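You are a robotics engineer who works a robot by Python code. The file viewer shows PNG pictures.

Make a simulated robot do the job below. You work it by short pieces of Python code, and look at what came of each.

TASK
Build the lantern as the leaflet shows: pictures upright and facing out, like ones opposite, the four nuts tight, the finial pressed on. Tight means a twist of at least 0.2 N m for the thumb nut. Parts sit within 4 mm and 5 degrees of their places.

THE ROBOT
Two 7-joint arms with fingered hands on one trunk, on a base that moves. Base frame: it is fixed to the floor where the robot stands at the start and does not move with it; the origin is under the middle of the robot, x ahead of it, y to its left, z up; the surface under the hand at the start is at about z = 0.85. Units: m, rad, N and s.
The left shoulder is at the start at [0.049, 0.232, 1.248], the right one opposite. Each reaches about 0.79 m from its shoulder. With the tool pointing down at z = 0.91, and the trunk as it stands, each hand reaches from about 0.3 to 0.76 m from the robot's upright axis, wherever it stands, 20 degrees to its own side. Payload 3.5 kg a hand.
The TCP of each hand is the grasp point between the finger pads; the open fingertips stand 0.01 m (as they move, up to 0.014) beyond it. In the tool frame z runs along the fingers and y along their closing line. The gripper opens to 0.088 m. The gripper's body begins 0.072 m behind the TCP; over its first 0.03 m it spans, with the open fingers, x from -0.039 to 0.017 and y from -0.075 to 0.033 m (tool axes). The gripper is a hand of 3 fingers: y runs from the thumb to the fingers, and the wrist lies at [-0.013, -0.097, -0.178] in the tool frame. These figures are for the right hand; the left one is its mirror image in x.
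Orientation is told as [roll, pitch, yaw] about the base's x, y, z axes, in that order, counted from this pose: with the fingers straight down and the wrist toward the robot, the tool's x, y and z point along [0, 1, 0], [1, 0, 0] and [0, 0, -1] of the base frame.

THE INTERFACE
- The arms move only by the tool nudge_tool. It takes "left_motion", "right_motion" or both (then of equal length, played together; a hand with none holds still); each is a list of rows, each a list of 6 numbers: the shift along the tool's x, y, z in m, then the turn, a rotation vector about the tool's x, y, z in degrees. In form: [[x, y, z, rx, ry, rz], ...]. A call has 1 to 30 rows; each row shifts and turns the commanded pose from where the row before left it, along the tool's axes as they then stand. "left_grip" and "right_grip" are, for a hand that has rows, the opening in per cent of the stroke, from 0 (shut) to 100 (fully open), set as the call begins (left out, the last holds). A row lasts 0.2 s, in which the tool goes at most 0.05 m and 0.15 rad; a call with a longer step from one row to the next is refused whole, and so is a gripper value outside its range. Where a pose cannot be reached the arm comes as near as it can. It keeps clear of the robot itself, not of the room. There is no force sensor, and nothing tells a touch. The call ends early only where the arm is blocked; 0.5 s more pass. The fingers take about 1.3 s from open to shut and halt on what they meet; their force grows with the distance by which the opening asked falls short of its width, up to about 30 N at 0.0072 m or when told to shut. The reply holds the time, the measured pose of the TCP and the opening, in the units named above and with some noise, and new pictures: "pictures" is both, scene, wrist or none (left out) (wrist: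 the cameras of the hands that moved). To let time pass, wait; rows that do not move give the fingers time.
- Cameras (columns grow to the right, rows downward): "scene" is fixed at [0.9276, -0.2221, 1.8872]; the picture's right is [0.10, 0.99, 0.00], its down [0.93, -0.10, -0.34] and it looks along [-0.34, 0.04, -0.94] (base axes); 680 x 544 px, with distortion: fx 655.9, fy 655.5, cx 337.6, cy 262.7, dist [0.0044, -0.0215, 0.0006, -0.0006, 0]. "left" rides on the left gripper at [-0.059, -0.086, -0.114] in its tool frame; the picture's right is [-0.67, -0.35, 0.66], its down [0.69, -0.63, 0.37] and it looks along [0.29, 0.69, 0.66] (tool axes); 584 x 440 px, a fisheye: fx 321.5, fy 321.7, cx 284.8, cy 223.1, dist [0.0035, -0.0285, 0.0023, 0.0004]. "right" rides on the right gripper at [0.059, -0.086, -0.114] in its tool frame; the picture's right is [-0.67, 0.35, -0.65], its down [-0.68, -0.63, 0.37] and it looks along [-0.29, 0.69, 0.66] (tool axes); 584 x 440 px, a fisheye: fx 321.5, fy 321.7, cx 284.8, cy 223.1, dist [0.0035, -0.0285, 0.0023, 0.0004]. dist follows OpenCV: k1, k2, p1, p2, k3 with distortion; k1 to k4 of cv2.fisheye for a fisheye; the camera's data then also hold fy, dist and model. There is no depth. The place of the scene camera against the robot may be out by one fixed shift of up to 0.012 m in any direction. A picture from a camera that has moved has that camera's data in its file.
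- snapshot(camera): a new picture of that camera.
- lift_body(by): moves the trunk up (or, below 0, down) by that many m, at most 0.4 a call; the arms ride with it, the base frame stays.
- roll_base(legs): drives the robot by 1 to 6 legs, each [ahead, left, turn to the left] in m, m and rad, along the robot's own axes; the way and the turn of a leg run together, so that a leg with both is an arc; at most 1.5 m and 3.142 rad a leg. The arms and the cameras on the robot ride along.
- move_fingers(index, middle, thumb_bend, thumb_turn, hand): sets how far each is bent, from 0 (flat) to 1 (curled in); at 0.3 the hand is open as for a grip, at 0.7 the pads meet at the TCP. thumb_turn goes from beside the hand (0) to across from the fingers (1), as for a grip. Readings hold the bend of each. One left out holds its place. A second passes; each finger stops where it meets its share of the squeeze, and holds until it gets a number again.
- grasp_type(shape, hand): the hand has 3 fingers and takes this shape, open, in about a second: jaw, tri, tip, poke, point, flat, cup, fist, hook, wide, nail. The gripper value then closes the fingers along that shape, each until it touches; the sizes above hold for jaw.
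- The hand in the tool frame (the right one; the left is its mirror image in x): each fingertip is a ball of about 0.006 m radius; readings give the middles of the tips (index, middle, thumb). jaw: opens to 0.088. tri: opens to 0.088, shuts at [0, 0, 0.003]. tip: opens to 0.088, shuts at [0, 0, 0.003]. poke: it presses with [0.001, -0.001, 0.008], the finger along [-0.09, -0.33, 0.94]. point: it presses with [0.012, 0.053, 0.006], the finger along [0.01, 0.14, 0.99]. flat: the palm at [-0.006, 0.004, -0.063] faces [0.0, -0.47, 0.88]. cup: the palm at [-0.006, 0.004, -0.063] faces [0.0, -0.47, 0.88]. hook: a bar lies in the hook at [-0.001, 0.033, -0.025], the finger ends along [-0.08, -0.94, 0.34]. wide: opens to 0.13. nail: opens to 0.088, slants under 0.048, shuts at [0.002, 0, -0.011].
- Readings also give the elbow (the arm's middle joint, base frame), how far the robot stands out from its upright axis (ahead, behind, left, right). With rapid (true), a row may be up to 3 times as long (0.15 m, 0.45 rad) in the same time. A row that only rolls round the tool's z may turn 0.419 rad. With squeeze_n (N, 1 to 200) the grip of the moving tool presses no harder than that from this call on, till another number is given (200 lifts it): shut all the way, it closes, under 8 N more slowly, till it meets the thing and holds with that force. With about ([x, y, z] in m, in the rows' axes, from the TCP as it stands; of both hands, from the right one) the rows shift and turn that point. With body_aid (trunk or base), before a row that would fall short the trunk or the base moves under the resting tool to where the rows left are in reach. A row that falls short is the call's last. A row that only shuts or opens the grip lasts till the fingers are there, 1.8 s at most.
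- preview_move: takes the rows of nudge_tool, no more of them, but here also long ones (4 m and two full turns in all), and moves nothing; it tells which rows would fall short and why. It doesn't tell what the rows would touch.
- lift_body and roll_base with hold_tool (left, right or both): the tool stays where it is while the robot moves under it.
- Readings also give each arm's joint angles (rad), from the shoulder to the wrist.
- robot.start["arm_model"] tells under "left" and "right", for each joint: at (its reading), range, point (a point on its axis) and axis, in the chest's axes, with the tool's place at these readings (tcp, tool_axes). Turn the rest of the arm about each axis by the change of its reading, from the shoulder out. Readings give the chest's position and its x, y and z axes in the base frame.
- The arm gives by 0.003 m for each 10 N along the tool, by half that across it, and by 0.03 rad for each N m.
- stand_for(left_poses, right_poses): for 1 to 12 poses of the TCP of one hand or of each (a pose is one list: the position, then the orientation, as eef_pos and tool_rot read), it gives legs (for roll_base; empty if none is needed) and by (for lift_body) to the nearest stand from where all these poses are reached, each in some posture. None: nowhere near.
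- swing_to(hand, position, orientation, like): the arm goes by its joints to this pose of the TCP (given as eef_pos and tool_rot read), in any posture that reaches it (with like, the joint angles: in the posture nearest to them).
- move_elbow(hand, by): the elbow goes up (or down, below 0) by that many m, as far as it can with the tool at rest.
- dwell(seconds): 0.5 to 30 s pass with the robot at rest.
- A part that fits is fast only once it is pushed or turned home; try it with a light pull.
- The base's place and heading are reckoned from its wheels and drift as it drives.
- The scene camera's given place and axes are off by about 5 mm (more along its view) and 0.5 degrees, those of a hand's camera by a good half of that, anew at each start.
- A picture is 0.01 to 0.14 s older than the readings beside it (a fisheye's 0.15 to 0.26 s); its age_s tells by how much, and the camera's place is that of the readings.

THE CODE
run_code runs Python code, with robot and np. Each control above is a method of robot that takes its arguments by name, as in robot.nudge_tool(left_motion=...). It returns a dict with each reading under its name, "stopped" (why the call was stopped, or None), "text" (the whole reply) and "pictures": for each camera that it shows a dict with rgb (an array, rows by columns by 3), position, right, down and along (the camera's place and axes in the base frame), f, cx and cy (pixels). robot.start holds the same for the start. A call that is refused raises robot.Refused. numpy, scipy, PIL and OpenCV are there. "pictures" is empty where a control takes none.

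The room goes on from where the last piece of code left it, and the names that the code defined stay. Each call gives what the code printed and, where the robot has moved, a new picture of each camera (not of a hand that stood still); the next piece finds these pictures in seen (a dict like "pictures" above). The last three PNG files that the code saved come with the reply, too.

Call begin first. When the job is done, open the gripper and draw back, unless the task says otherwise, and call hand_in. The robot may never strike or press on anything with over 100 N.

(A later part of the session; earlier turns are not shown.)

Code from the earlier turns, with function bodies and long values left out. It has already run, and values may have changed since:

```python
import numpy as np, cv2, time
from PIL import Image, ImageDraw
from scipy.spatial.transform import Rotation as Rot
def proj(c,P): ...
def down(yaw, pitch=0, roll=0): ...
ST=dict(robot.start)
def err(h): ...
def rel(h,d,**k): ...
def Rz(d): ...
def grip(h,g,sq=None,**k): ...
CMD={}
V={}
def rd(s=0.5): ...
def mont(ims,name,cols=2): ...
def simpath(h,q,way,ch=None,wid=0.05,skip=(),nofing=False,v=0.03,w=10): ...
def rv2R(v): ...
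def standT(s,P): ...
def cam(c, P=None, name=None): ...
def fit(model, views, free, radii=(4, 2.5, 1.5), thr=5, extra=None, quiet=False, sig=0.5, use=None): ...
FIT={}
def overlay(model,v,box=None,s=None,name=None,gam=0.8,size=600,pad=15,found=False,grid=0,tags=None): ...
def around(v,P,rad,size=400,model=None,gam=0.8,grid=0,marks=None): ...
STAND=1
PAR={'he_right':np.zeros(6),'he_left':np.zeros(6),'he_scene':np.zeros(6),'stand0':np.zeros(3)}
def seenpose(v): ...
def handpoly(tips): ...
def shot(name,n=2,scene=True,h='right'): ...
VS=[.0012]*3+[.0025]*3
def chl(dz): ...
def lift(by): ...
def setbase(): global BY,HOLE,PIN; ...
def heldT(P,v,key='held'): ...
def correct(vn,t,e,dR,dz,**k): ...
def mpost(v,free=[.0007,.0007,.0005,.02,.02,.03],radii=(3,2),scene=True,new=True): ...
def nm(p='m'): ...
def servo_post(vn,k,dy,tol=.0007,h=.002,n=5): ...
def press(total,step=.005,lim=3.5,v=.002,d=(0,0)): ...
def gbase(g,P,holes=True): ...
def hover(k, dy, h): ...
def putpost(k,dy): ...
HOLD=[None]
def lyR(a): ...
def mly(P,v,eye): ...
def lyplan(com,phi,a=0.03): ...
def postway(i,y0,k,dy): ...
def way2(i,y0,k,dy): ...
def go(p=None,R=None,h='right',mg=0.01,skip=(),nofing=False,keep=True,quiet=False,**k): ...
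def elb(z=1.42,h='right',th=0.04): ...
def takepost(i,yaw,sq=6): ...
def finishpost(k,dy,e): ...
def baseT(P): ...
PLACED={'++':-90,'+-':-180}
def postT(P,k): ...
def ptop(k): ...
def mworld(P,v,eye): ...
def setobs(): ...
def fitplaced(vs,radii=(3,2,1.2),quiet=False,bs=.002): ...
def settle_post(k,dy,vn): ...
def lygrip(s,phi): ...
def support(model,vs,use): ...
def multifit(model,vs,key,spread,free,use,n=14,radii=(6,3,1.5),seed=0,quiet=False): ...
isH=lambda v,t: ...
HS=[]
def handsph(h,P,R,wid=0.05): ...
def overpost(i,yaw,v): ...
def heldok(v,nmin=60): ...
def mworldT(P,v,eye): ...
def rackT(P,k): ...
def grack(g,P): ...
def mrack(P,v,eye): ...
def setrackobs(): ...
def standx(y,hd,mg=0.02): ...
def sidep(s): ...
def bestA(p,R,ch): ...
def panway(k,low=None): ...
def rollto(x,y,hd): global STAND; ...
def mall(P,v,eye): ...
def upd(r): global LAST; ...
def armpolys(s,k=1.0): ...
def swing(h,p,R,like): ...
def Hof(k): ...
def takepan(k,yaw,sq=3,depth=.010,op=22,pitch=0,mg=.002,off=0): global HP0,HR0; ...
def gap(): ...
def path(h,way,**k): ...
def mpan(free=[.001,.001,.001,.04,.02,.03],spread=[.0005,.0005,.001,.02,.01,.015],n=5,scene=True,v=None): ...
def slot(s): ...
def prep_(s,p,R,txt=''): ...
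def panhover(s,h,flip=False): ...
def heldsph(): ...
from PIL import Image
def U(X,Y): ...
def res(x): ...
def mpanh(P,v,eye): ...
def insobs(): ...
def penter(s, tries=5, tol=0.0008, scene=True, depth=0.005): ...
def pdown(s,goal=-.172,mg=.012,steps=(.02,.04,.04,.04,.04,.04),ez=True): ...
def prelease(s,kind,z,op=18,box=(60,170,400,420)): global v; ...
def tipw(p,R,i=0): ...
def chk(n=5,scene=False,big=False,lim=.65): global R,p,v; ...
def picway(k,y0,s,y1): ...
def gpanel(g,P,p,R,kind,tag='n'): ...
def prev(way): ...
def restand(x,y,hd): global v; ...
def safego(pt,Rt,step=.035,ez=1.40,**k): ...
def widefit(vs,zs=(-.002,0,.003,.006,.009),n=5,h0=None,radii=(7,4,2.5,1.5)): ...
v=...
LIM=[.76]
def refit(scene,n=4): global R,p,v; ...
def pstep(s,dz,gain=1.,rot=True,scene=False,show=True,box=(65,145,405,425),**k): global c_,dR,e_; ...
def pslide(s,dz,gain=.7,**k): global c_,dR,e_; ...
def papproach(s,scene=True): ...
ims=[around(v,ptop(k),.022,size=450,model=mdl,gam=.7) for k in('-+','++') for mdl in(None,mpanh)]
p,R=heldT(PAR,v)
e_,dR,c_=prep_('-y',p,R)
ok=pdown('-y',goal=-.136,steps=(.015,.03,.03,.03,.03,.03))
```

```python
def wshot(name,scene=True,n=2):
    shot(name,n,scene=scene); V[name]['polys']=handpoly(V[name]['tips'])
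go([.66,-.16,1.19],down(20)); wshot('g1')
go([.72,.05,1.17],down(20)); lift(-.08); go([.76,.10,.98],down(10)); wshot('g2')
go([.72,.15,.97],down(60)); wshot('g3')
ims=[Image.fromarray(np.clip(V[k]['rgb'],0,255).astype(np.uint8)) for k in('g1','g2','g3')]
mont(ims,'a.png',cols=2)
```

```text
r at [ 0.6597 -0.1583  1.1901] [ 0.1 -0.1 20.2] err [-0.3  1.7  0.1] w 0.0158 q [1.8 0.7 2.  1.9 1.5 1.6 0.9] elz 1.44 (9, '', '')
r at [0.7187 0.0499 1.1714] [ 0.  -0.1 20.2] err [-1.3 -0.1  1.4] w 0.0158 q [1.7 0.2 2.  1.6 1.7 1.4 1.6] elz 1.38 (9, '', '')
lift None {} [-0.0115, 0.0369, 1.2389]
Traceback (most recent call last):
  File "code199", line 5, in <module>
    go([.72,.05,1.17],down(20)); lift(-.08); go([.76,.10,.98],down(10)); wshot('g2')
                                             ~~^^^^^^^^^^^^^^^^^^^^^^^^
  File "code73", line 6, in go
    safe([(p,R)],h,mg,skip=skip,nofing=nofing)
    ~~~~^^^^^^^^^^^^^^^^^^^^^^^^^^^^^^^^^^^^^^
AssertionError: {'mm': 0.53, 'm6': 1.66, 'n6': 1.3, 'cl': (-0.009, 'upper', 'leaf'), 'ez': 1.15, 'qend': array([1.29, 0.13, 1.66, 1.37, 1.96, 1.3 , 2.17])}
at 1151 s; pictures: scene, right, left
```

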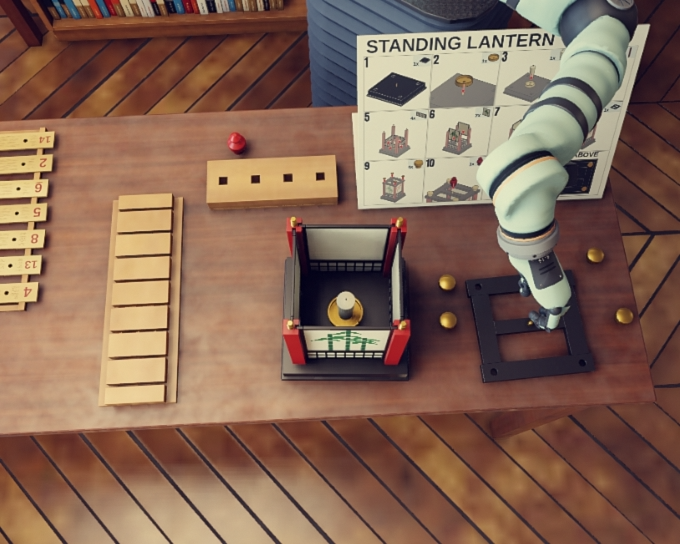

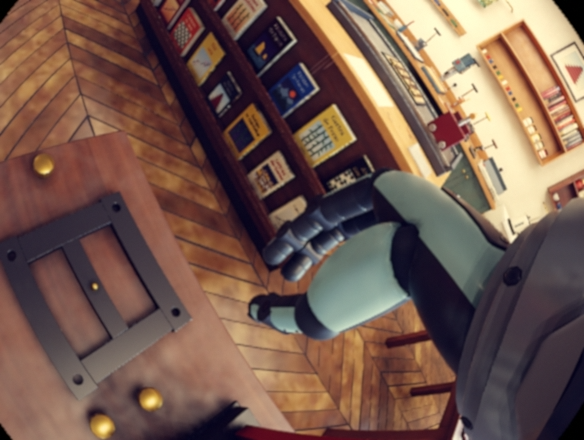

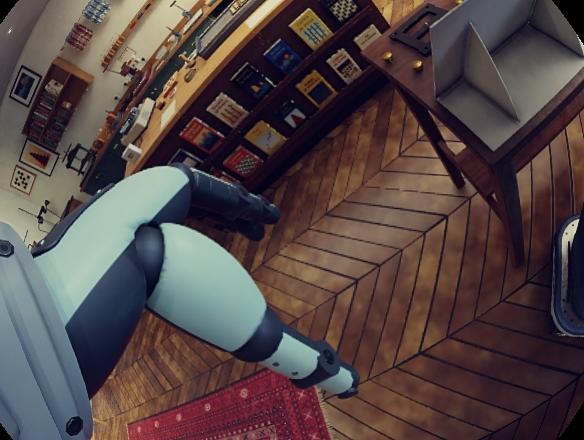

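```python
wshot('g2'); elb(1.45); print(ST['right_joint angles'],ST['right_elbow'])
safego(np.array([.745,.10,.97]),down(20),step=.06,ez=1.33); wshot('g3')
safego(np.array([.72,.15,.96]),down(65),step=.06,ez=1.33); wshot('g4')
ims=[Image.fromarray(np.clip(V[k]['rgb'],0,255).astype(np.uint8)) for k in('g1','g2','g3','g4')]
mont(ims,'a.png',cols=2)
```

```text
[2.26, 0.686, 2.541, 1.665, 1.468, 0.59, 1.552] [0.4106, 0.0636, 1.4398]
r at [0.7454 0.0994 0.9702] [-0.1  0.2 20.1] err [ 0.4 -0.6  0.2] w 0.0158 q [1.8 0.4 2.5 1.4 1.8 0.8 1.6] elz 1.3 (0.093, 'upper', 'leaf')
r at [0.7211 0.1506 0.9596] [-0.1  0.2 64.8] err [ 1.1  0.6 -0.4] w 0.0158 q [1.7 0.5 2.5 1.2 1.6 1.3 0.9] elz 1.28 (0.078, 'upper', 'leaf')
at 1164 s; pictures: scene, right, a.png
```

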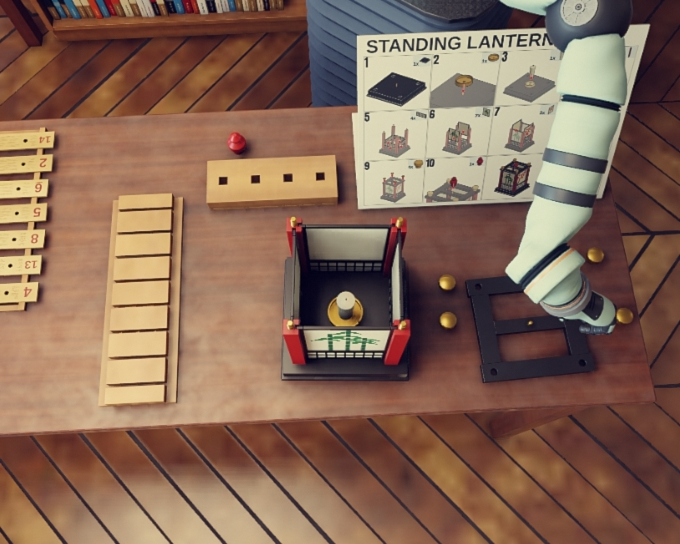

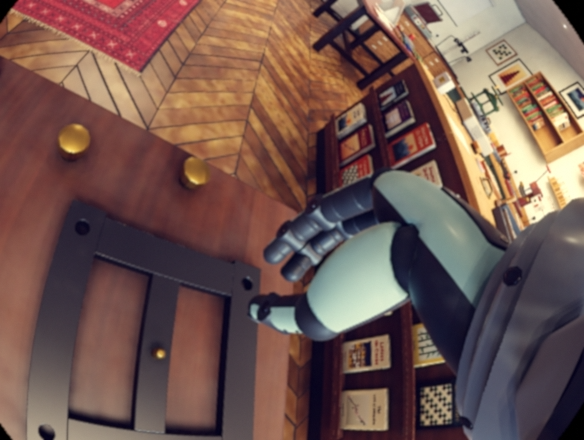

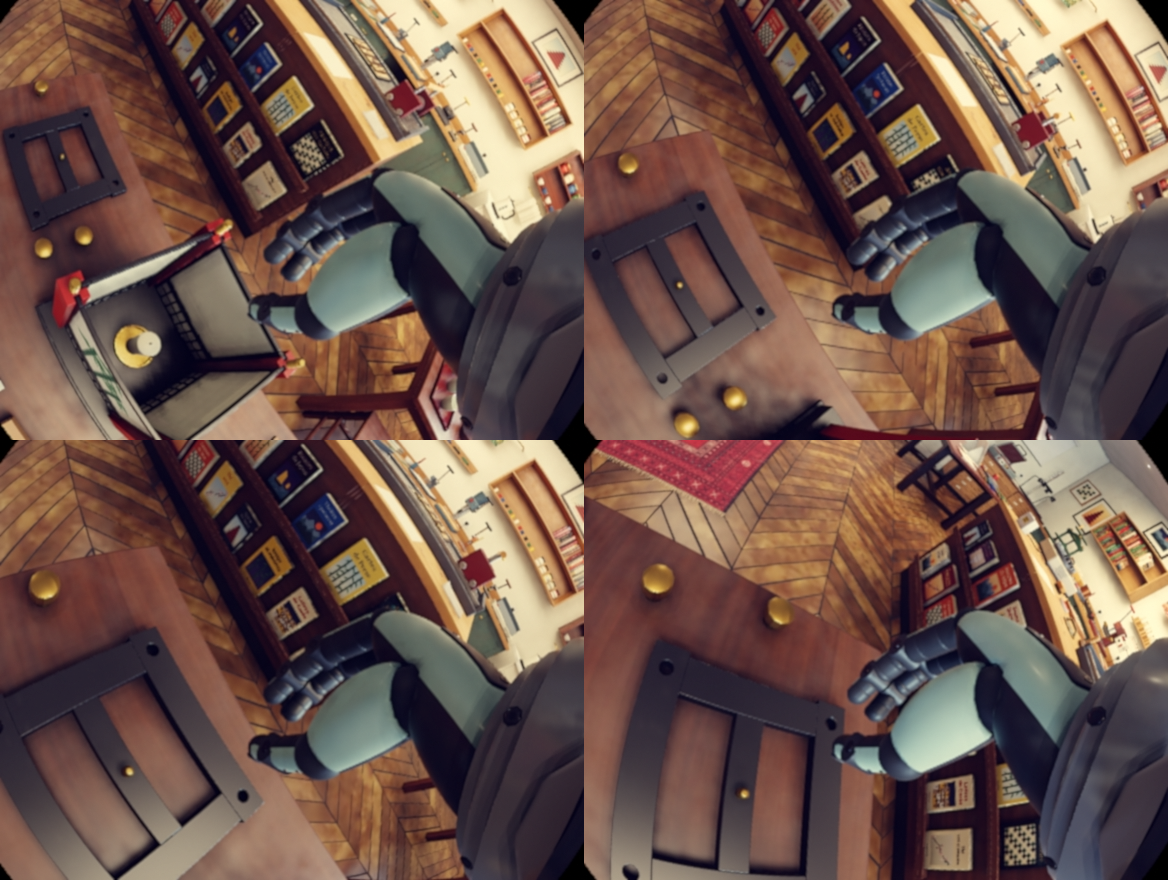

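```python
ofs=standT(STAND,PAR)
fit(mpanh,['g1','m210','g1s'],{'stand%d'%STAND:[.005,.005,.01],'v_g1':VS,'v_m210':VS},radii=(5,3,1.5))
def fixcmd(old):
    Q0_,t0_=old; Q1_,t1_=standT(STAND,PAR)
    for h in CMD: CMD[h]=(Q1_@Q0_.T@(CMD[h][0]-t0_)+t1_,Q1_@Q0_.T@CMD[h][1])
    rd()
fixcmd(ofs); print(err('right'))
def topview(vn,c0,z,half=.105,px=.0003,yaw=0,gam=.6):
    n=int(2*half/px); a=(np.arange(n)-n/2+.5)*px; X,Y=np.meshgrid(a,a,indexing='ij')  # rows: x, columns: y
    P=np.stack([X,Y,0*X],-1).reshape(-1,3)@Rz(yaw).T+[c0[0],c0[1],z]; uv=proj(cam(vn),P).reshape(n,n,2).astype(np.float32)
    im=cv2.remap(V[vn]['rgb'].astype(np.float32),uv[...,0],uv[...,1],cv2.INTER_CUBIC); im=Image.fromarray((np.clip(im/255,0,1)**gam*255).astype(np.uint8)); d=ImageDraw.Draw(im)
    for k in range(-10,11):
        u=n/2+k*.01/px
        d.line([(u,0),(u,6)],fill=(255,255,0)); d.line([(0,u),(6,u)],fill=(255,255,0))
        if k%2==0: d.text((u-6,8),str(k*10),fill=(255,255,0)); d.text((8,u-5),str(k*10),fill=(255,255,0))
    return im
mont([topview(k,(.695,.115),.8595) for k in('g2','g3','g4','g1s')],'a.png',cols=2)
```

```text
stand4 [ 2.9  1.8 -1.3] +- [0.9 0.9 1.8]
v_g1 [-0.4 -1.  -0.5  0.4  0.9 -0.2] 
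v_m210 [ 0.4  1.   1.3 -8.5  5.3  0.2] 
{'g1': (1215, 0.51), 'm210': (824, 0.63), 'g1s': (1033, 0.42)}
(array([ 0.5748, -1.2634, -1.1   ]), array([-0.2318,  0.0455, -0.3614]))
at 1165 s; pictures: scene, a.png
```

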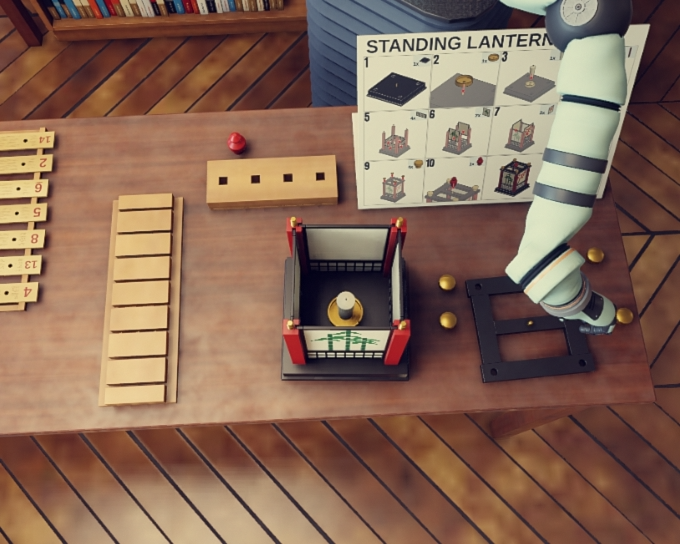

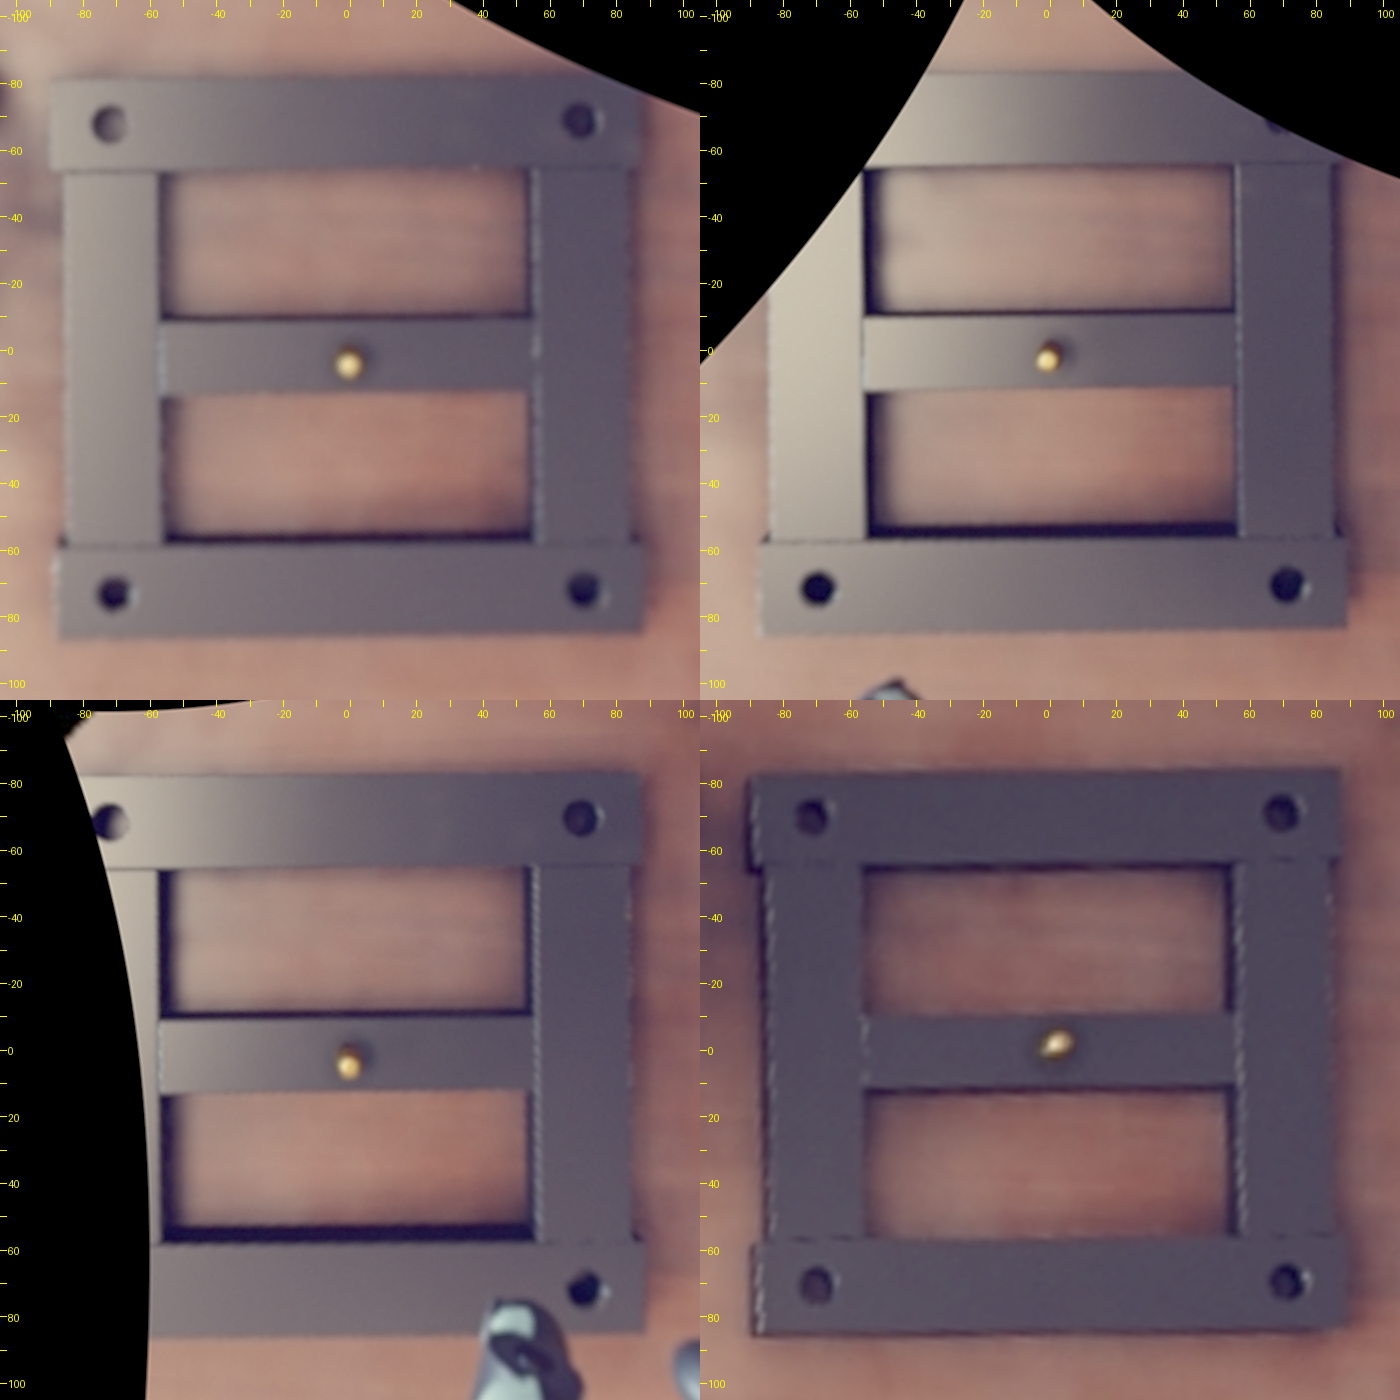

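```python
PAR['fr']=np.array([.696,.1145,.8505,0,0,.008]); PAR['fd']=np.array([.084,.088,.056,.011,.009,.005,.004,.012])
def frT(P): x=P['fr']; return x[:3],rv2R(x[3:])
def gframe(g,P,p,R,eye,tag='f'):
    ho,hl,hi,hb,t,rh,rp,hp=P['fd']; g.at(p,R); w=(ho-hi)/2; c=(ho+hi)/2
    def edges(ax,pos,a,b,sgn):
        # top and bottom edge of a side wall that faces sgn along ax
        n=np.zeros(3); n[ax]=sgn
        for z,nz in((t,1),(0,-1)):
            A=np.zeros(3);B=np.zeros(3); A[ax]=B[ax]=pos; A[1-ax]=a; B[1-ax]=b; A[2]=B[2]=z
            e=R.T@(eye-p); wall=(e[ax]-pos)*sgn>0
            if (z>0 and not wall) or (z==0 and wall): g.seg(A,B,(0,0,1) if z>0 else n,tag=tag+'o')
    for s in(-1,1):
        g.occ((s*c,0,t/2),(w-.0003,hl-.0003,t/2-.0003)); g.occ((0,s*c,t/2),(hi,w-.0003,t/2-.0003))
        edges(0,s*ho,-hl+.003,hl-.003,s); edges(1,s*ho,-hi+.004,hi-.004,s); edges(0,s*hi,-hi+.006,hi-.006,-s); edges(0,s*hb,-hi+.006,hi-.006,s)
        for k in(-1,1):
            edges(1,s*hl,k*c-w+.003,k*c+w-.003,s); edges(1,s*hi,k*(hb+.005),k*(hi-.005),-s)
            g.circ((s*.07,k*.07,t),rh,tag=tag+'c',N=12)
    g.occ((0,0,t/2),(hb-.0003,hi,t/2-.0003)); g.cyl((0,0),rp,t,t+hp,eye,tag=tag+'p')
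    return g
FRAME=['table']
_mpanh0=mpanh
def mall(P,v,eye):
    hold=HOLD[0]; HOLD[0]=None
    try: g=_mpanh0(P,v,eye)
    finally: HOLD[0]=hold
    if FRAME[0]=='held': gframe(g,P,*heldT(P,v),eye,tag='h')
    else: gframe(g,P,*frT(P),eye)
    return g
try:
    vs_=['g1','g2','g3','g4','g1s']
    fit(mall,vs_,{'fr':[.003,.003,0,0,0,.02],'fd':[.001,.001,.001,.001,.002,.001,.001,.003],**{'v_'+k:VS for k in vs_[:4]}},radii=(5,3,2,1.5))
    mont([around(k,PAR['fr'][:3],.12,size=700,model=mall,gam=.6) for k in('g2','g3','g4','g1s')],'a.png',cols=2)
except Exception as ex:
    import traceback; traceback.print_exc()
```

```text
fr [695.5 114.2 850.5   0.    0.    8.3] +- [0.1 0.1 0.  0.  0.  0.9]
fd [84.2 88.2 56.3 10.9 10.9  5.2  2.3 12. ] +- [0.1 0.1 0.1 0.1 0.2 0.  0.2 3. ]
v_g1 [-0.5 -1.7 -0.3  2.9  0.7 -0.2] 
v_g2 [-1.2  0.3  0.1  1.   0.2 -1.1] 
v_g3 [ 0.1 -0.7  1.2 -0.5  0.4 -1.3] 
v_g4 [-0.5  0.2  0.4 -0.6  0.8  0.4] 
{'g1': (1515, 0.37), 'g2': (440, 0.23), 'g3': (394, 0.21), 'g4': (349, 0.19), 'g1s': (1356, 0.3)}
at 1165 s; pictures: a.png
```

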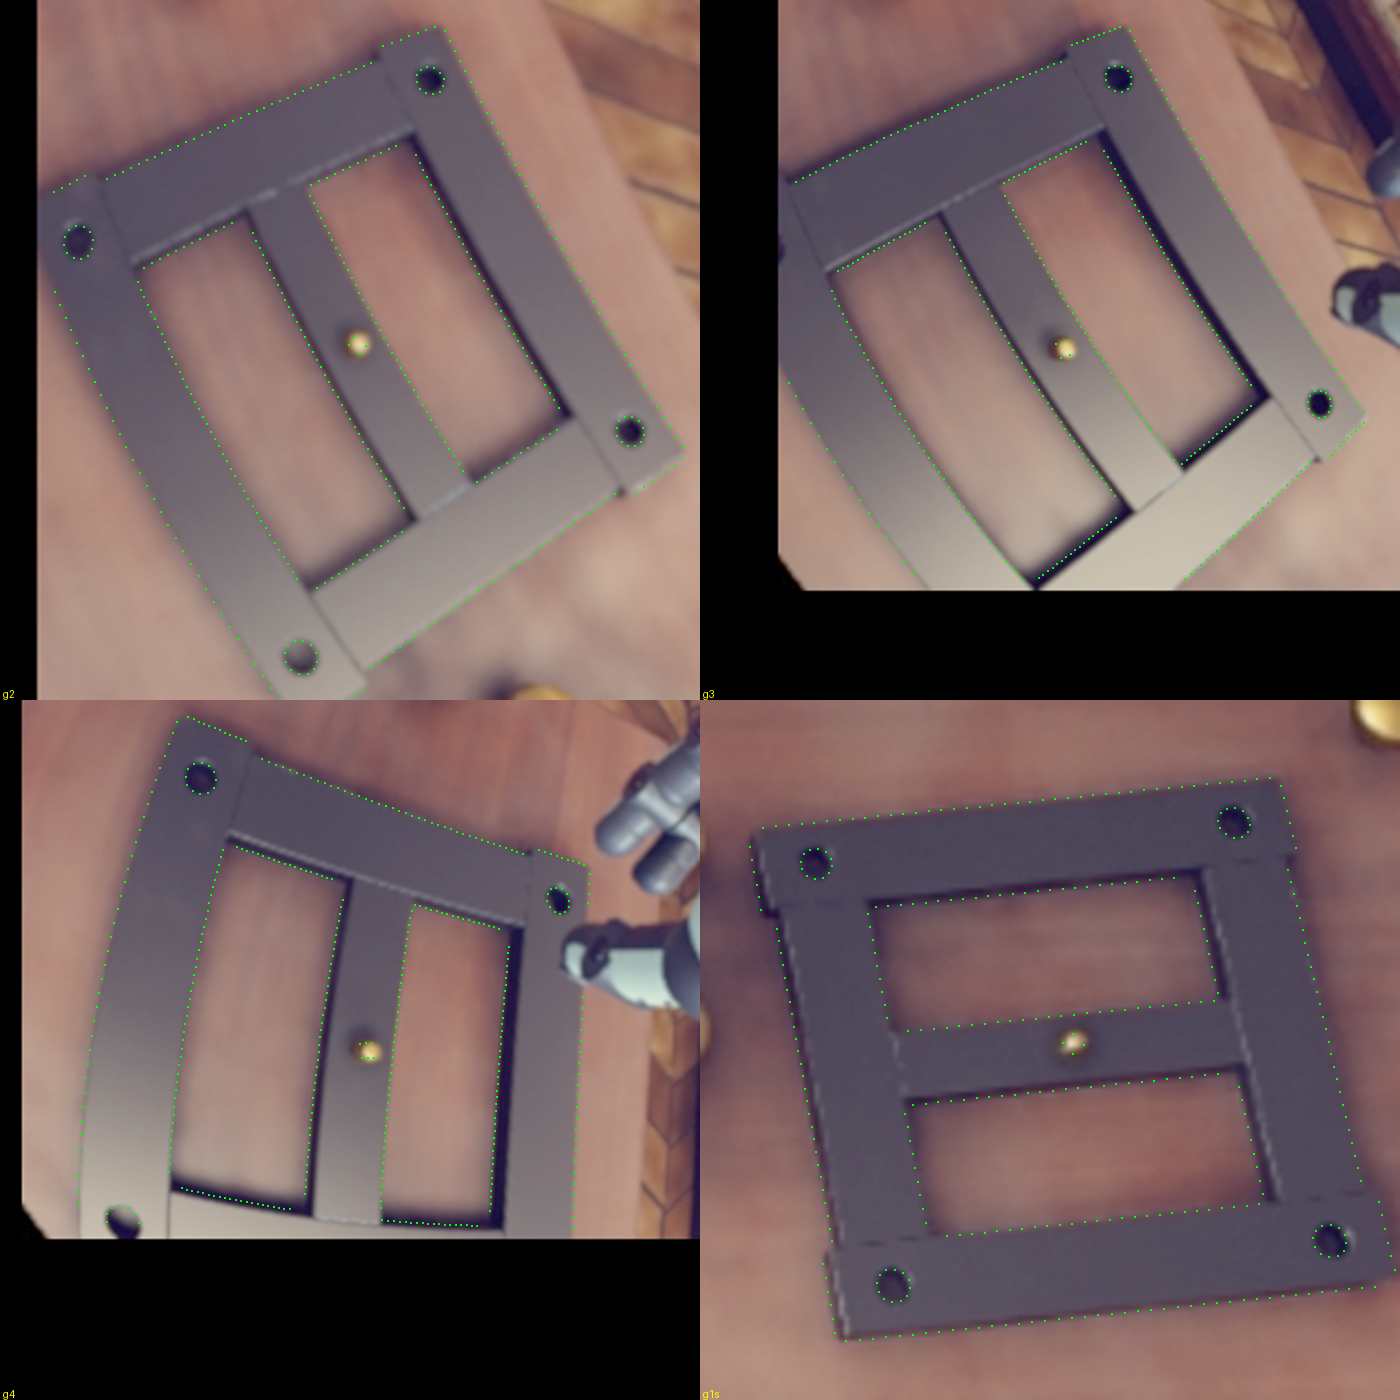

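```python
PAR['fd']=np.array([.0842,.0882,.0562,.011,.0105,.0052,.0035,.012])
q_=np.array(ST['right_joint angles']); fp,fR=frT(PAR); fy=np.degrees(PAR['fr'][5])
for dz in (-.05,0,.04):
    way=[(fp+[0,0,.10],down(fy)),(fp+[0,0,.01],down(fy)),(fp+[0,0,.27],down(fy)),(np.r_[PAR['base'][:2],1.12],down(BY))]
    for i in (2,3,4): print(dz,i,simpath('right',q_,way[:i],wid=.04,ch=chl(dz)))
```

```text
-0.05 2 {'mm': 0.03, 'm6': 1.15, 'n6': 0.5, 'cl': (0.022, 'upper', 'leaf'), 'ez': 1.21, 'qend': array([1.72, 0.19, 2.53, 1.55, 2.08, 0.5 , 1.95])}
-0.05 3 {'mm': 0.03, 'm6': 1.15, 'n6': 0.48, 'cl': (0.022, 'upper', 'leaf'), 'ez': 1.21, 'qend': array([2.27, 0.26, 2.32, 1.66, 1.08, 0.73, 2.47])}
-0.05 4 {'mm': 0.03, 'm6': 1.15, 'n6': 0.48, 'cl': (0.022, 'upper', 'leaf'), 'ez': 1.21, 'qend': array([2.65, 0.88, 2.03, 1.91, 1.25, 0.53, 1.66])}
0 2 {'mm': 0.03, 'm6': 1.15, 'n6': 0.47, 'cl': (0.039, 'upper', 'leaf'), 'ez': 1.22, 'qend': array([1.59, 0.17, 2.53, 1.44, 2.19, 0.47, 1.94])}
0 3 {'mm': 0.03, 'm6': 1.15, 'n6': 0.47, 'cl': (0.039, 'upper', 'leaf'), 'ez': 1.22, 'qend': array([2.21, 0.28, 2.41, 1.69, 1.26, 0.6 , 2.39])}
0 4 {'mm': 0.03, 'm6': 1.15, 'n6': 0.47, 'cl': (0.037, 'fing', 'I+yP'), 'ez': 1.22, 'qend': array([2.45, 0.9 , 2.1 , 1.95, 1.58, 0.63, 1.36])}
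0.04 2 {'mm': 0.03, 'm6': 1.15, 'n6': 0.43, 'cl': (0.051, 'upper', 'leaf'), 'ez': 1.22, 'qend': array([1.48, 0.16, 2.53, 1.33, 2.26, 0.43, 1.95])}
0.04 3 {'mm': 0.03, 'm6': 1.15, 'n6': 0.43, 'cl': (0.051, 'upper', 'leaf'), 'ez': 1.22, 'qend': array([2.15, 0.29, 2.48, 1.7 , 1.42, 0.52, 2.28])}
0.04 4 {'mm': 0.03, 'm6': 1.15, 'n6': 0.43, 'cl': (0.037, 'fing', 'I+yP'), 'ez': 1.22, 'qend': array([2.21, 0.86, 2.16, 1.96, 1.74, 0.82, 1.22])}
at 1165 s; pictures: none, as the robot has not moved
```

```python
lift(.03); Rf=down(fy)
safego(fp+[0,0,.075],Rf,step=.05,ez=1.30,grip=42); print(ST['right_fingertips'])
tips=np.array(ST['right_fingertips']); mid=np.array([(tips[0]+tips[1])/2,tips[2]]).mean(0); print(mid)
tg=fp+[0,0,.0068]-Rf@np.array([0,0,tips[:,2].max()])
def locate2(model=None,scene=False,radii=(4,2,1.2)):
    global v
    v=nm(); wshot(v,scene=scene); fit(model or mall,[v],{'v_'+v:VS},radii=radii,quiet=True); pp,RR=seenpose(v)
    print(v,'seen-cmd',((pp-CMD['right'][0])*1000).round(1),np.degrees(Rot.from_matrix(RR@CMD['right'][1].T).as_rotvec()).round(2),'fit',len(FIT[v][1]),np.median(np.abs(FIT[v][1])).round(2)); return pp,RR
go(tg+[0,0,.025],v=.012,mg=.005); pp,RR=locate2()
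d=pp-CMD['right'][0]; go(tg-d*.9+[0,0,.003],Rf@RR.T@Rf,v=.005,mg=-1); pp,RR=locate2(); print('off',(pp-tg)*1000)
print([((pp+RR@t_-fp)*1000).round(1) for t_ in np.array(ST['right_fingertips'])])
```

```text
lift None {} [-0.0163, 0.0337, 1.2689]
r at [0.694  0.115  0.9252] [-0.2 -0.2  0.4] err [-1.5  0.8 -0.3] w 0.0352 q [1.7 0.1 2.5 1.5 2.1 0.5 2. ] elz 1.27 (0.082, 'upper', 'leaf')
[[0.0076, 0.024, 0.0043], [-0.0081, 0.0242, 0.0026], [-0.0006, -0.0246, 0.0031]]
[-0.0004 -0.0003  0.0033]
r at [0.6948 0.1134 0.8858] [-0.2 -0.2  0.4] err [-0.7 -0.8 -0.8] w 0.0352 q [1.5 0.1 2.5 1.4 2.1 0.5 2. ] elz 1.23 (0.054, 'upper', 'leaf')
m211 seen-cmd [-1.4 -0.6 -0.2] [-0.19 -0.12  0.06] fit 360 0.37
r at [0.6958 0.1136 0.864 ] [0.1 0.1 0.6] err [-0.9 -1.2 -0.8] w 0.0352 q [1.5 0.1 2.4 1.4 2.2 0.5 2.1] elz 1.21 (0.035, 'upper', 'leaf')
m212 seen-cmd [-1.2 -1.2  0.2] [-0.34  0.04  0.09] fit 321 0.34
off [ 0.0324 -0.5963  3.4297]
[array([24. ,  7.2, 10.1]), array([24.3, -8.5, 11.9]), array([-24.6,  -1.4,  11.5])]
at 1180 s; pictures: scene, right, left
```

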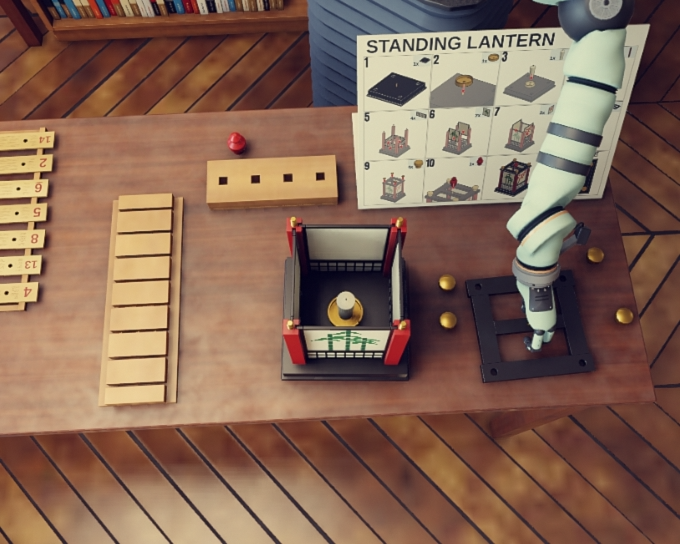

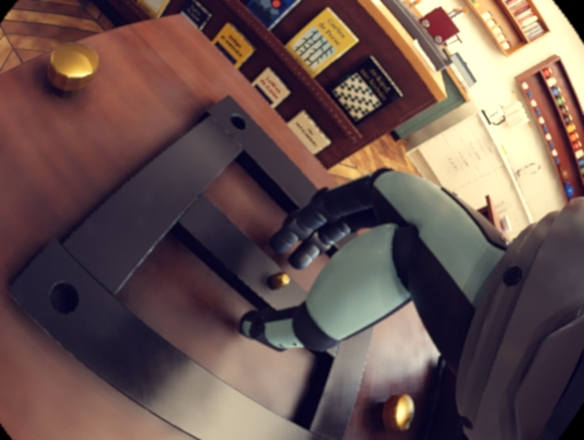

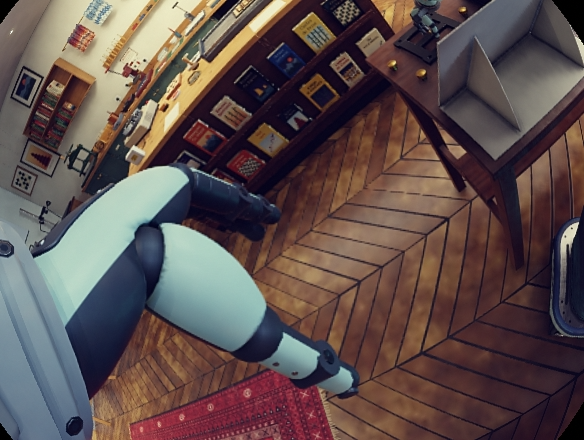

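```python
rel('right',(0,.0005,-.0047),v=.002,quiet=True); pp,RR=locate2(); print(err('right')[0],[((pp+RR@t_-fp)*1000).round(1) for t_ in np.array(ST['right_fingertips'])])
grip('right',0,sq=12); rd(1); print(ST['right_grip_width'],ST['right_fingertips'],err('right')[0])
pp,RR=locate2()
HR0=RR.T@fR; HP0=np.zeros(3); PAR['held']=np.r_[RR.T@(fp-pp),0,0,0]; FRAME[0]='held'; HOLD[0]=.012
rel('right',(0,0,.010),v=.003,quiet=True)
def ffit(scene=True,n=4,spread=[.0005,.0005,.001,.02,.02,.01],radii=(5,2.5,1.5)):
    global v,p,R
    v=nm(); wshot(v,scene=scene,n=1); vs=[v]+[v+'s']*scene
    try: fit(mall,[v],{'v_'+v:VS},quiet=True,use=lambda v,t:t[:2] not in('ho','hc','hp'))
    except Exception as ex: PAR['v_'+v]=np.zeros(6)
    uH=lambda v,t:t[:2] in('ho','hc','hp')
    s=multifit(mall,vs,'held',spread,[.002,.002,.002,.04,.04,.03],uH,n=n,radii=radii,quiet=True)
    fit(mall,vs,{'held':[.0005]*3+[.01]*3,'v_'+v:VS},radii=(1.2,),quiet=True,thr=4)
    p,R=heldT(PAR,v); print(v,ST['t'],round(s,2),(PAR['held']*1000).round(1),'at',p.round(4),np.degrees(Rot.from_matrix(R).as_rotvec()).round(2),'w',ST['right_grip_width']); return s
ffit()
mont([overlay(mall,v,size=700),around(v+'s',p,.12,size=700,model=mall,gam=.6)],'a.png',cols=2)
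```

```text
m213 seen-cmd [-1. -1. -0.] [-0.3  -0.02  0.02] fit 296 0.33
[ 0.0931 -1.1779 -0.2107] [array([24.1,  7. ,  5.6]), array([25. , -8. ,  7.5]), array([-24.4,  -0.7,   6.5])]
r at [0.6953 0.1153 0.8607] [0.1 0.2 0.6] err [-1.4  0.   0.6] [-0.1  0.1  0.1] w 0.0225 t 1182.2
0.0171 [[0.007, 0.0145, 0.0037], [-0.0079, 0.0135, 0.003], [-0.0004, -0.0155, 0.0017]] [-1.0069  0.3221  0.2893]
m214 seen-cmd [-0.7 -0.6  0.1] [-0.28 -0.04  0.16] fit 290 0.37
m215 1185.3 0.57 [-0.4 -1.1  8.8 11.9  7.1 -3.4] at [0.6957 0.114  0.8604] [0.51 0.84 0.62] w 0.0162
at 1185 s; pictures: scene, right, a.png
```

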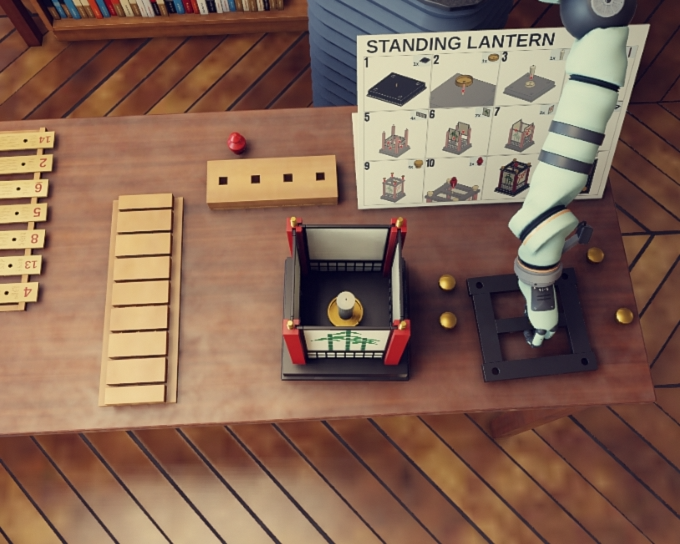

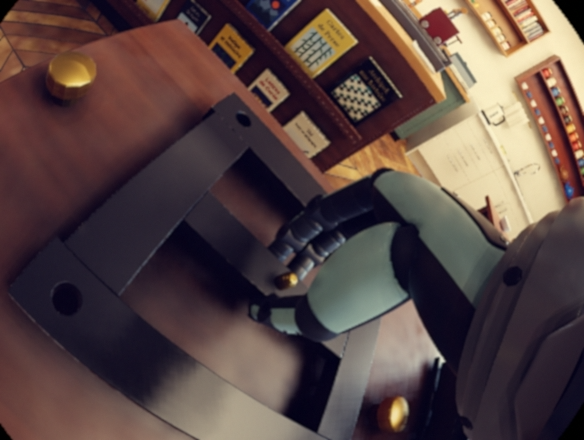

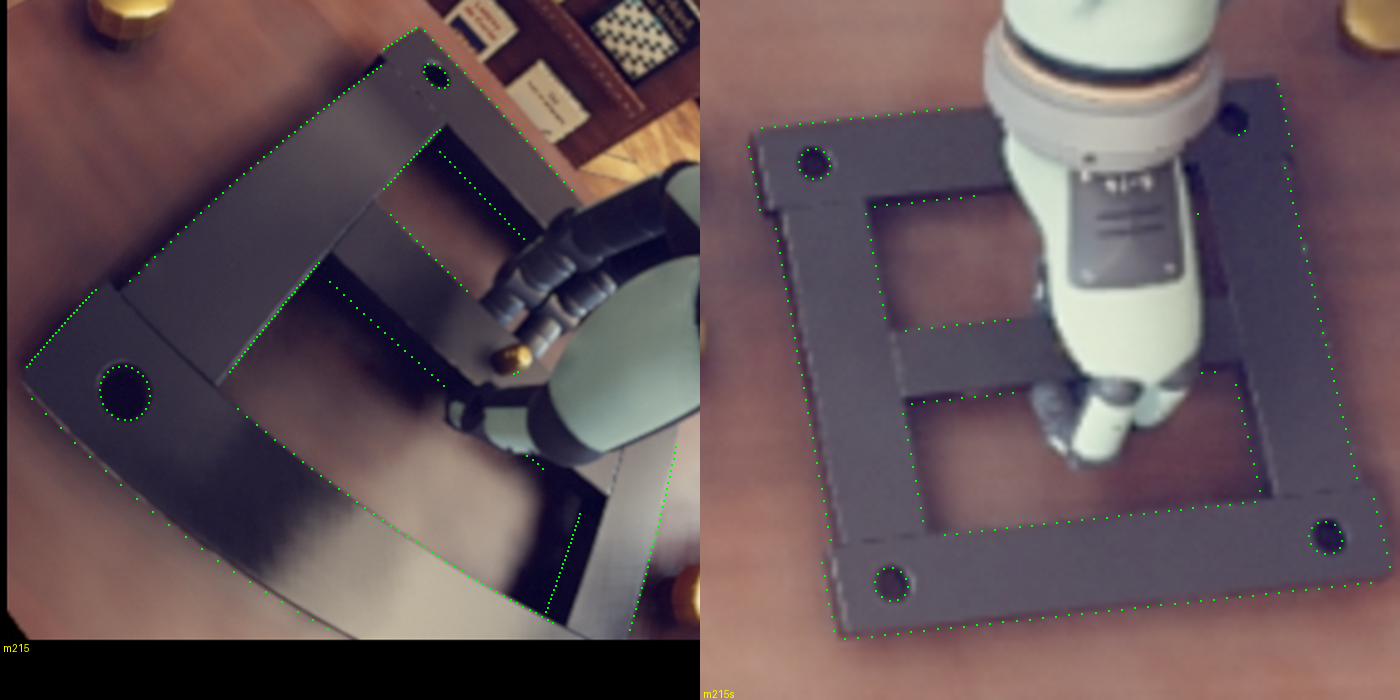

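```python
rel('right',(0,0,.008),v=.004,quiet=True); ffit(); rd(4); ffit(); print(ST['right_fingertips'])
```

```text
m216 1186.5 0.52 [-0.6 -1.7  9.  13.7 15.6 -8.1] at [0.6961 0.1153 0.8686] [1.13 0.88 0.81] w 0.0162
m217 1191.0 0.52 [-0.6 -1.7  9.  13.1 15.3 -8.2] at [0.696  0.1153 0.8685] [1.11 0.85 0.83] w 0.0162
[[0.007, 0.0145, 0.0037], [-0.0079, 0.0135, 0.003], [-0.0011, -0.0166, 0.0029]]
at 1191 s; pictures: scene, right
```

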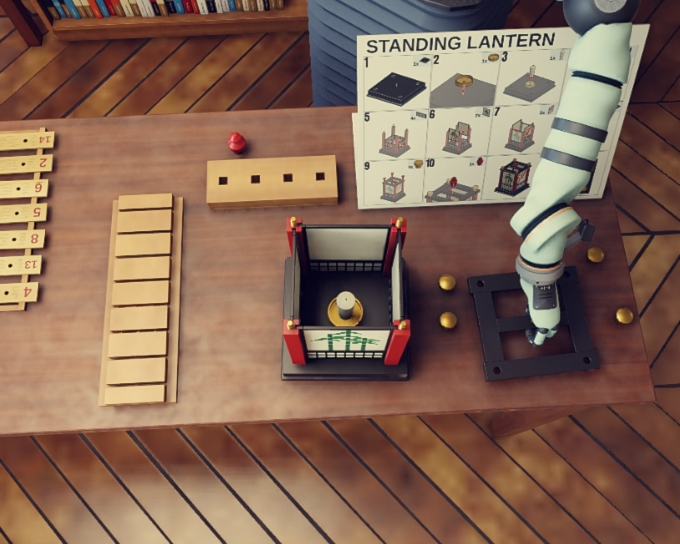

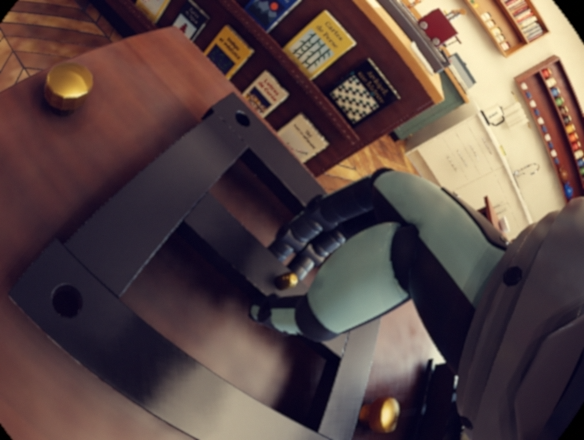

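```python
def fheldsph():
    Ro=rv2R(PAR['held'][3:])@HR0; o=PAR['held'][:3]; HS[:]=[(o+Ro@np.array([x,y,.005]),.006) for x in np.linspace(-.08,.08,5) for y in np.linspace(-.084,.084,5)]
fheldsph()
def studtops():
    return {k:postT(PAR,k)[0]+postT(PAR,k)[1][:,2]*.208 for k in PLACED}
def fgoal():
    S=studtops(); c=np.mean(list(S.values()),0); a=0
    for k,s_ in S.items(): d=s_-c; n=np.array([1 if k[0]=='+' else -1,1 if k[1]=='+' else -1]); a+=np.arctan2(n[0]*d[1]-n[1]*d[0],n@d[:2])/4
    return c,Rz(np.degrees(a))
def fhover(h):
    c,Rg=fgoal(); Ro=rv2R(PAR['held'][3:])@HR0; Rt=Rg@Ro.T; return c+[0,0,h]-Rt@PAR['held'][:3],Rt
def frep():
    global e_,dR
    c,Rg=fgoal(); S=studtops(); e_=p-c; dR=Rg@R.T
    hs={k:(p+R@np.array([.07 if k[0]=='+' else -.07,.07 if k[1]=='+' else -.07,0])-S[k]) for k in S}
    print('holes-studs',{k:(x*1000).round(1).tolist() for k,x in hs.items()},'turn',np.degrees(Rot.from_matrix(dR).as_rotvec()).round(2)); return np.array(list(hs.values()))
hp_,hR_=fhover(.03); print(hp_)
safego(np.r_[CMD['right'][0][:2],hp_[2]+.005],CMD['right'][1],step=.07,ez=1.2,v=.015,mg=.004)
ffit()
hp_,hR_=fhover(.03); safego(hp_,hR_,step=.08,ez=1.35,v=.015,w=2,mg=.004)
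ffit(); hs_=frep()
mont([overlay(mall,v,size=700),around(v+'s',p,.12,size=700,model=mall,gam=.6)],'a.png',cols=2)
```

```text
[ 0.6582 -0.1779  1.1336]
r at [0.6958 0.1137 1.1379] [0.1 0.1 0.6] err [-0.9 -1.6 -0.7] w 0.0162 q [2.1 0.2 2.3 1.7 1.4 0.8 2.3] elz 1.4 (0.127, 'held', 'P-+')
m218 1197.2 0.65 [  0.4  -1.4   8.3  12.   10.2 -16.4] at [0.6942 0.1133 1.129 ] [0.7  0.84 1.29] w 0.0162
r at [ 0.659  -0.1813  1.13  ] [-0.9 -0.7 -6.4] err [ 1.1 -2.4 -2.9] w 0.0164 q [2.1 0.7 2.  2.  1.7 1.  1.3] elz 1.44 (0.032, 'held', 'P-+')
m219 1204.8 0.24 [  0.9   0.4  10.2   9.    0.2 -27.6] at [ 0.6583 -0.1822  1.1222] [-0.69 -0.16 -4.77] w 0.0
holes-studs {'++': [0.8, -2.9, 27.5], '+-': [2.8, -2.5, 28.9], '-+': [0.3, -4.6, 26.0], '--': [3.0, -4.7, 28.0]} turn [ 0.7   0.13 -0.88]
at 1205 s; pictures: scene, right, a.png
```

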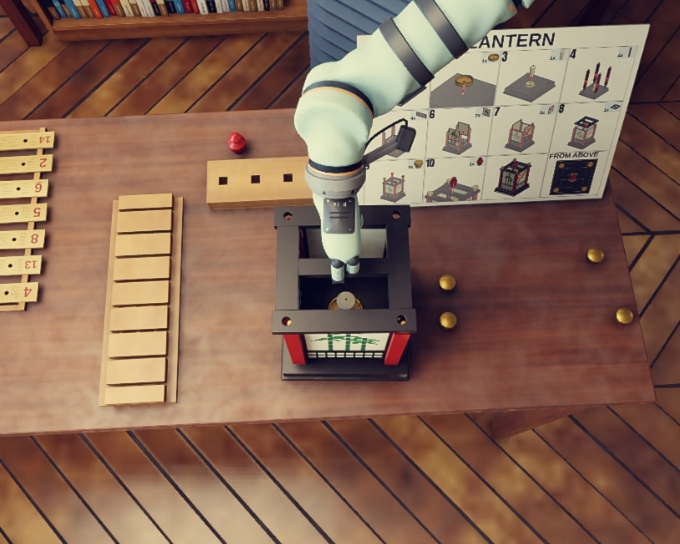

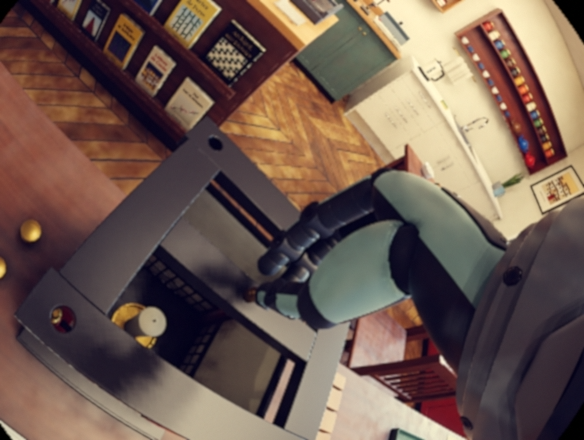

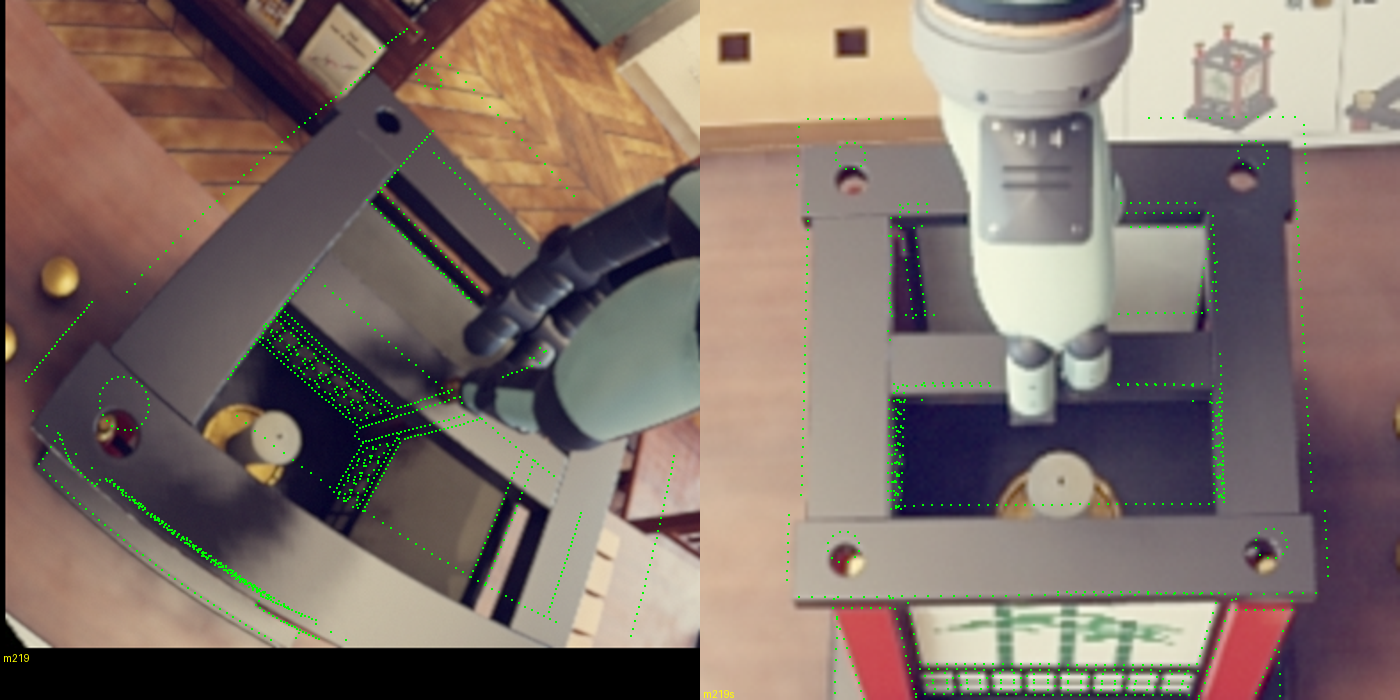

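```python
FRAME[0]='table'; HOLD[0]=None; HS[:]=[]
print(ST['right_fingertips'],ST['right_grip_width'])
rd(1); v=nm(); wshot(v); vs=[v,v+'s']; PAR['v_'+v]=np.zeros(6)
c,Rg=fgoal(); PAR['fr']=np.r_[.658,-.182,1.094,0,0,np.radians(-5)]
uF=lambda v,t:t[:2] in('fo','fc')
multifit(mall,vs,'fr',[.002,.002,.004,.02,.02,.02],[.004,.004,.006,.05,.05,.05],uF,n=14,radii=(8,5,2.5,1.5))
fit(mall,vs,{'fr':[.001]*3+[.02]*3,'v_'+v:VS},radii=(2,1.2))
p,R=frT(PAR); hs_=frep()
mont([overlay(mall,v,size=700),around(v+'s',p,.12,size=700,model=mall,gam=.6)],'a.png',cols=2)
```

```text
[[0.0082, 0.005, 0.0024], [-0.0078, 0.0038, 0.0029], [-0.0002, -0.006, 0.0023]] 0.0
0.497 [ 658.  -182.7 1103.3  -29.9  -29.6  -78.4]
0.483 [ 657.8 -182.7 1103.3  -29.9  -30.7  -80.3]
0.48 [ 657.  -181.7 1095.    13.7    6.1  -79.1]
fr [ 657.9 -183.1 1102.6  -18.7  -22.4  -79.8] +- [0.1 0.1 0.2 2.6 2.5 1.1]
v_m220 [ 0.3 -1.2 -0.4  6.3  1.2 -2.7] 
{'m220': (441, 0.36), 'm220s': (655, 0.33)}
holes-studs {'++': [0.2, -3.6, 8.9], '+-': [2.6, -3.1, 11.1], '-+': [-0.3, -5.8, 4.6], '--': [2.9, -5.9, 7.5]} turn [ 1.13  1.23 -1.08]
at 1206 s; pictures: scene, a.png
```

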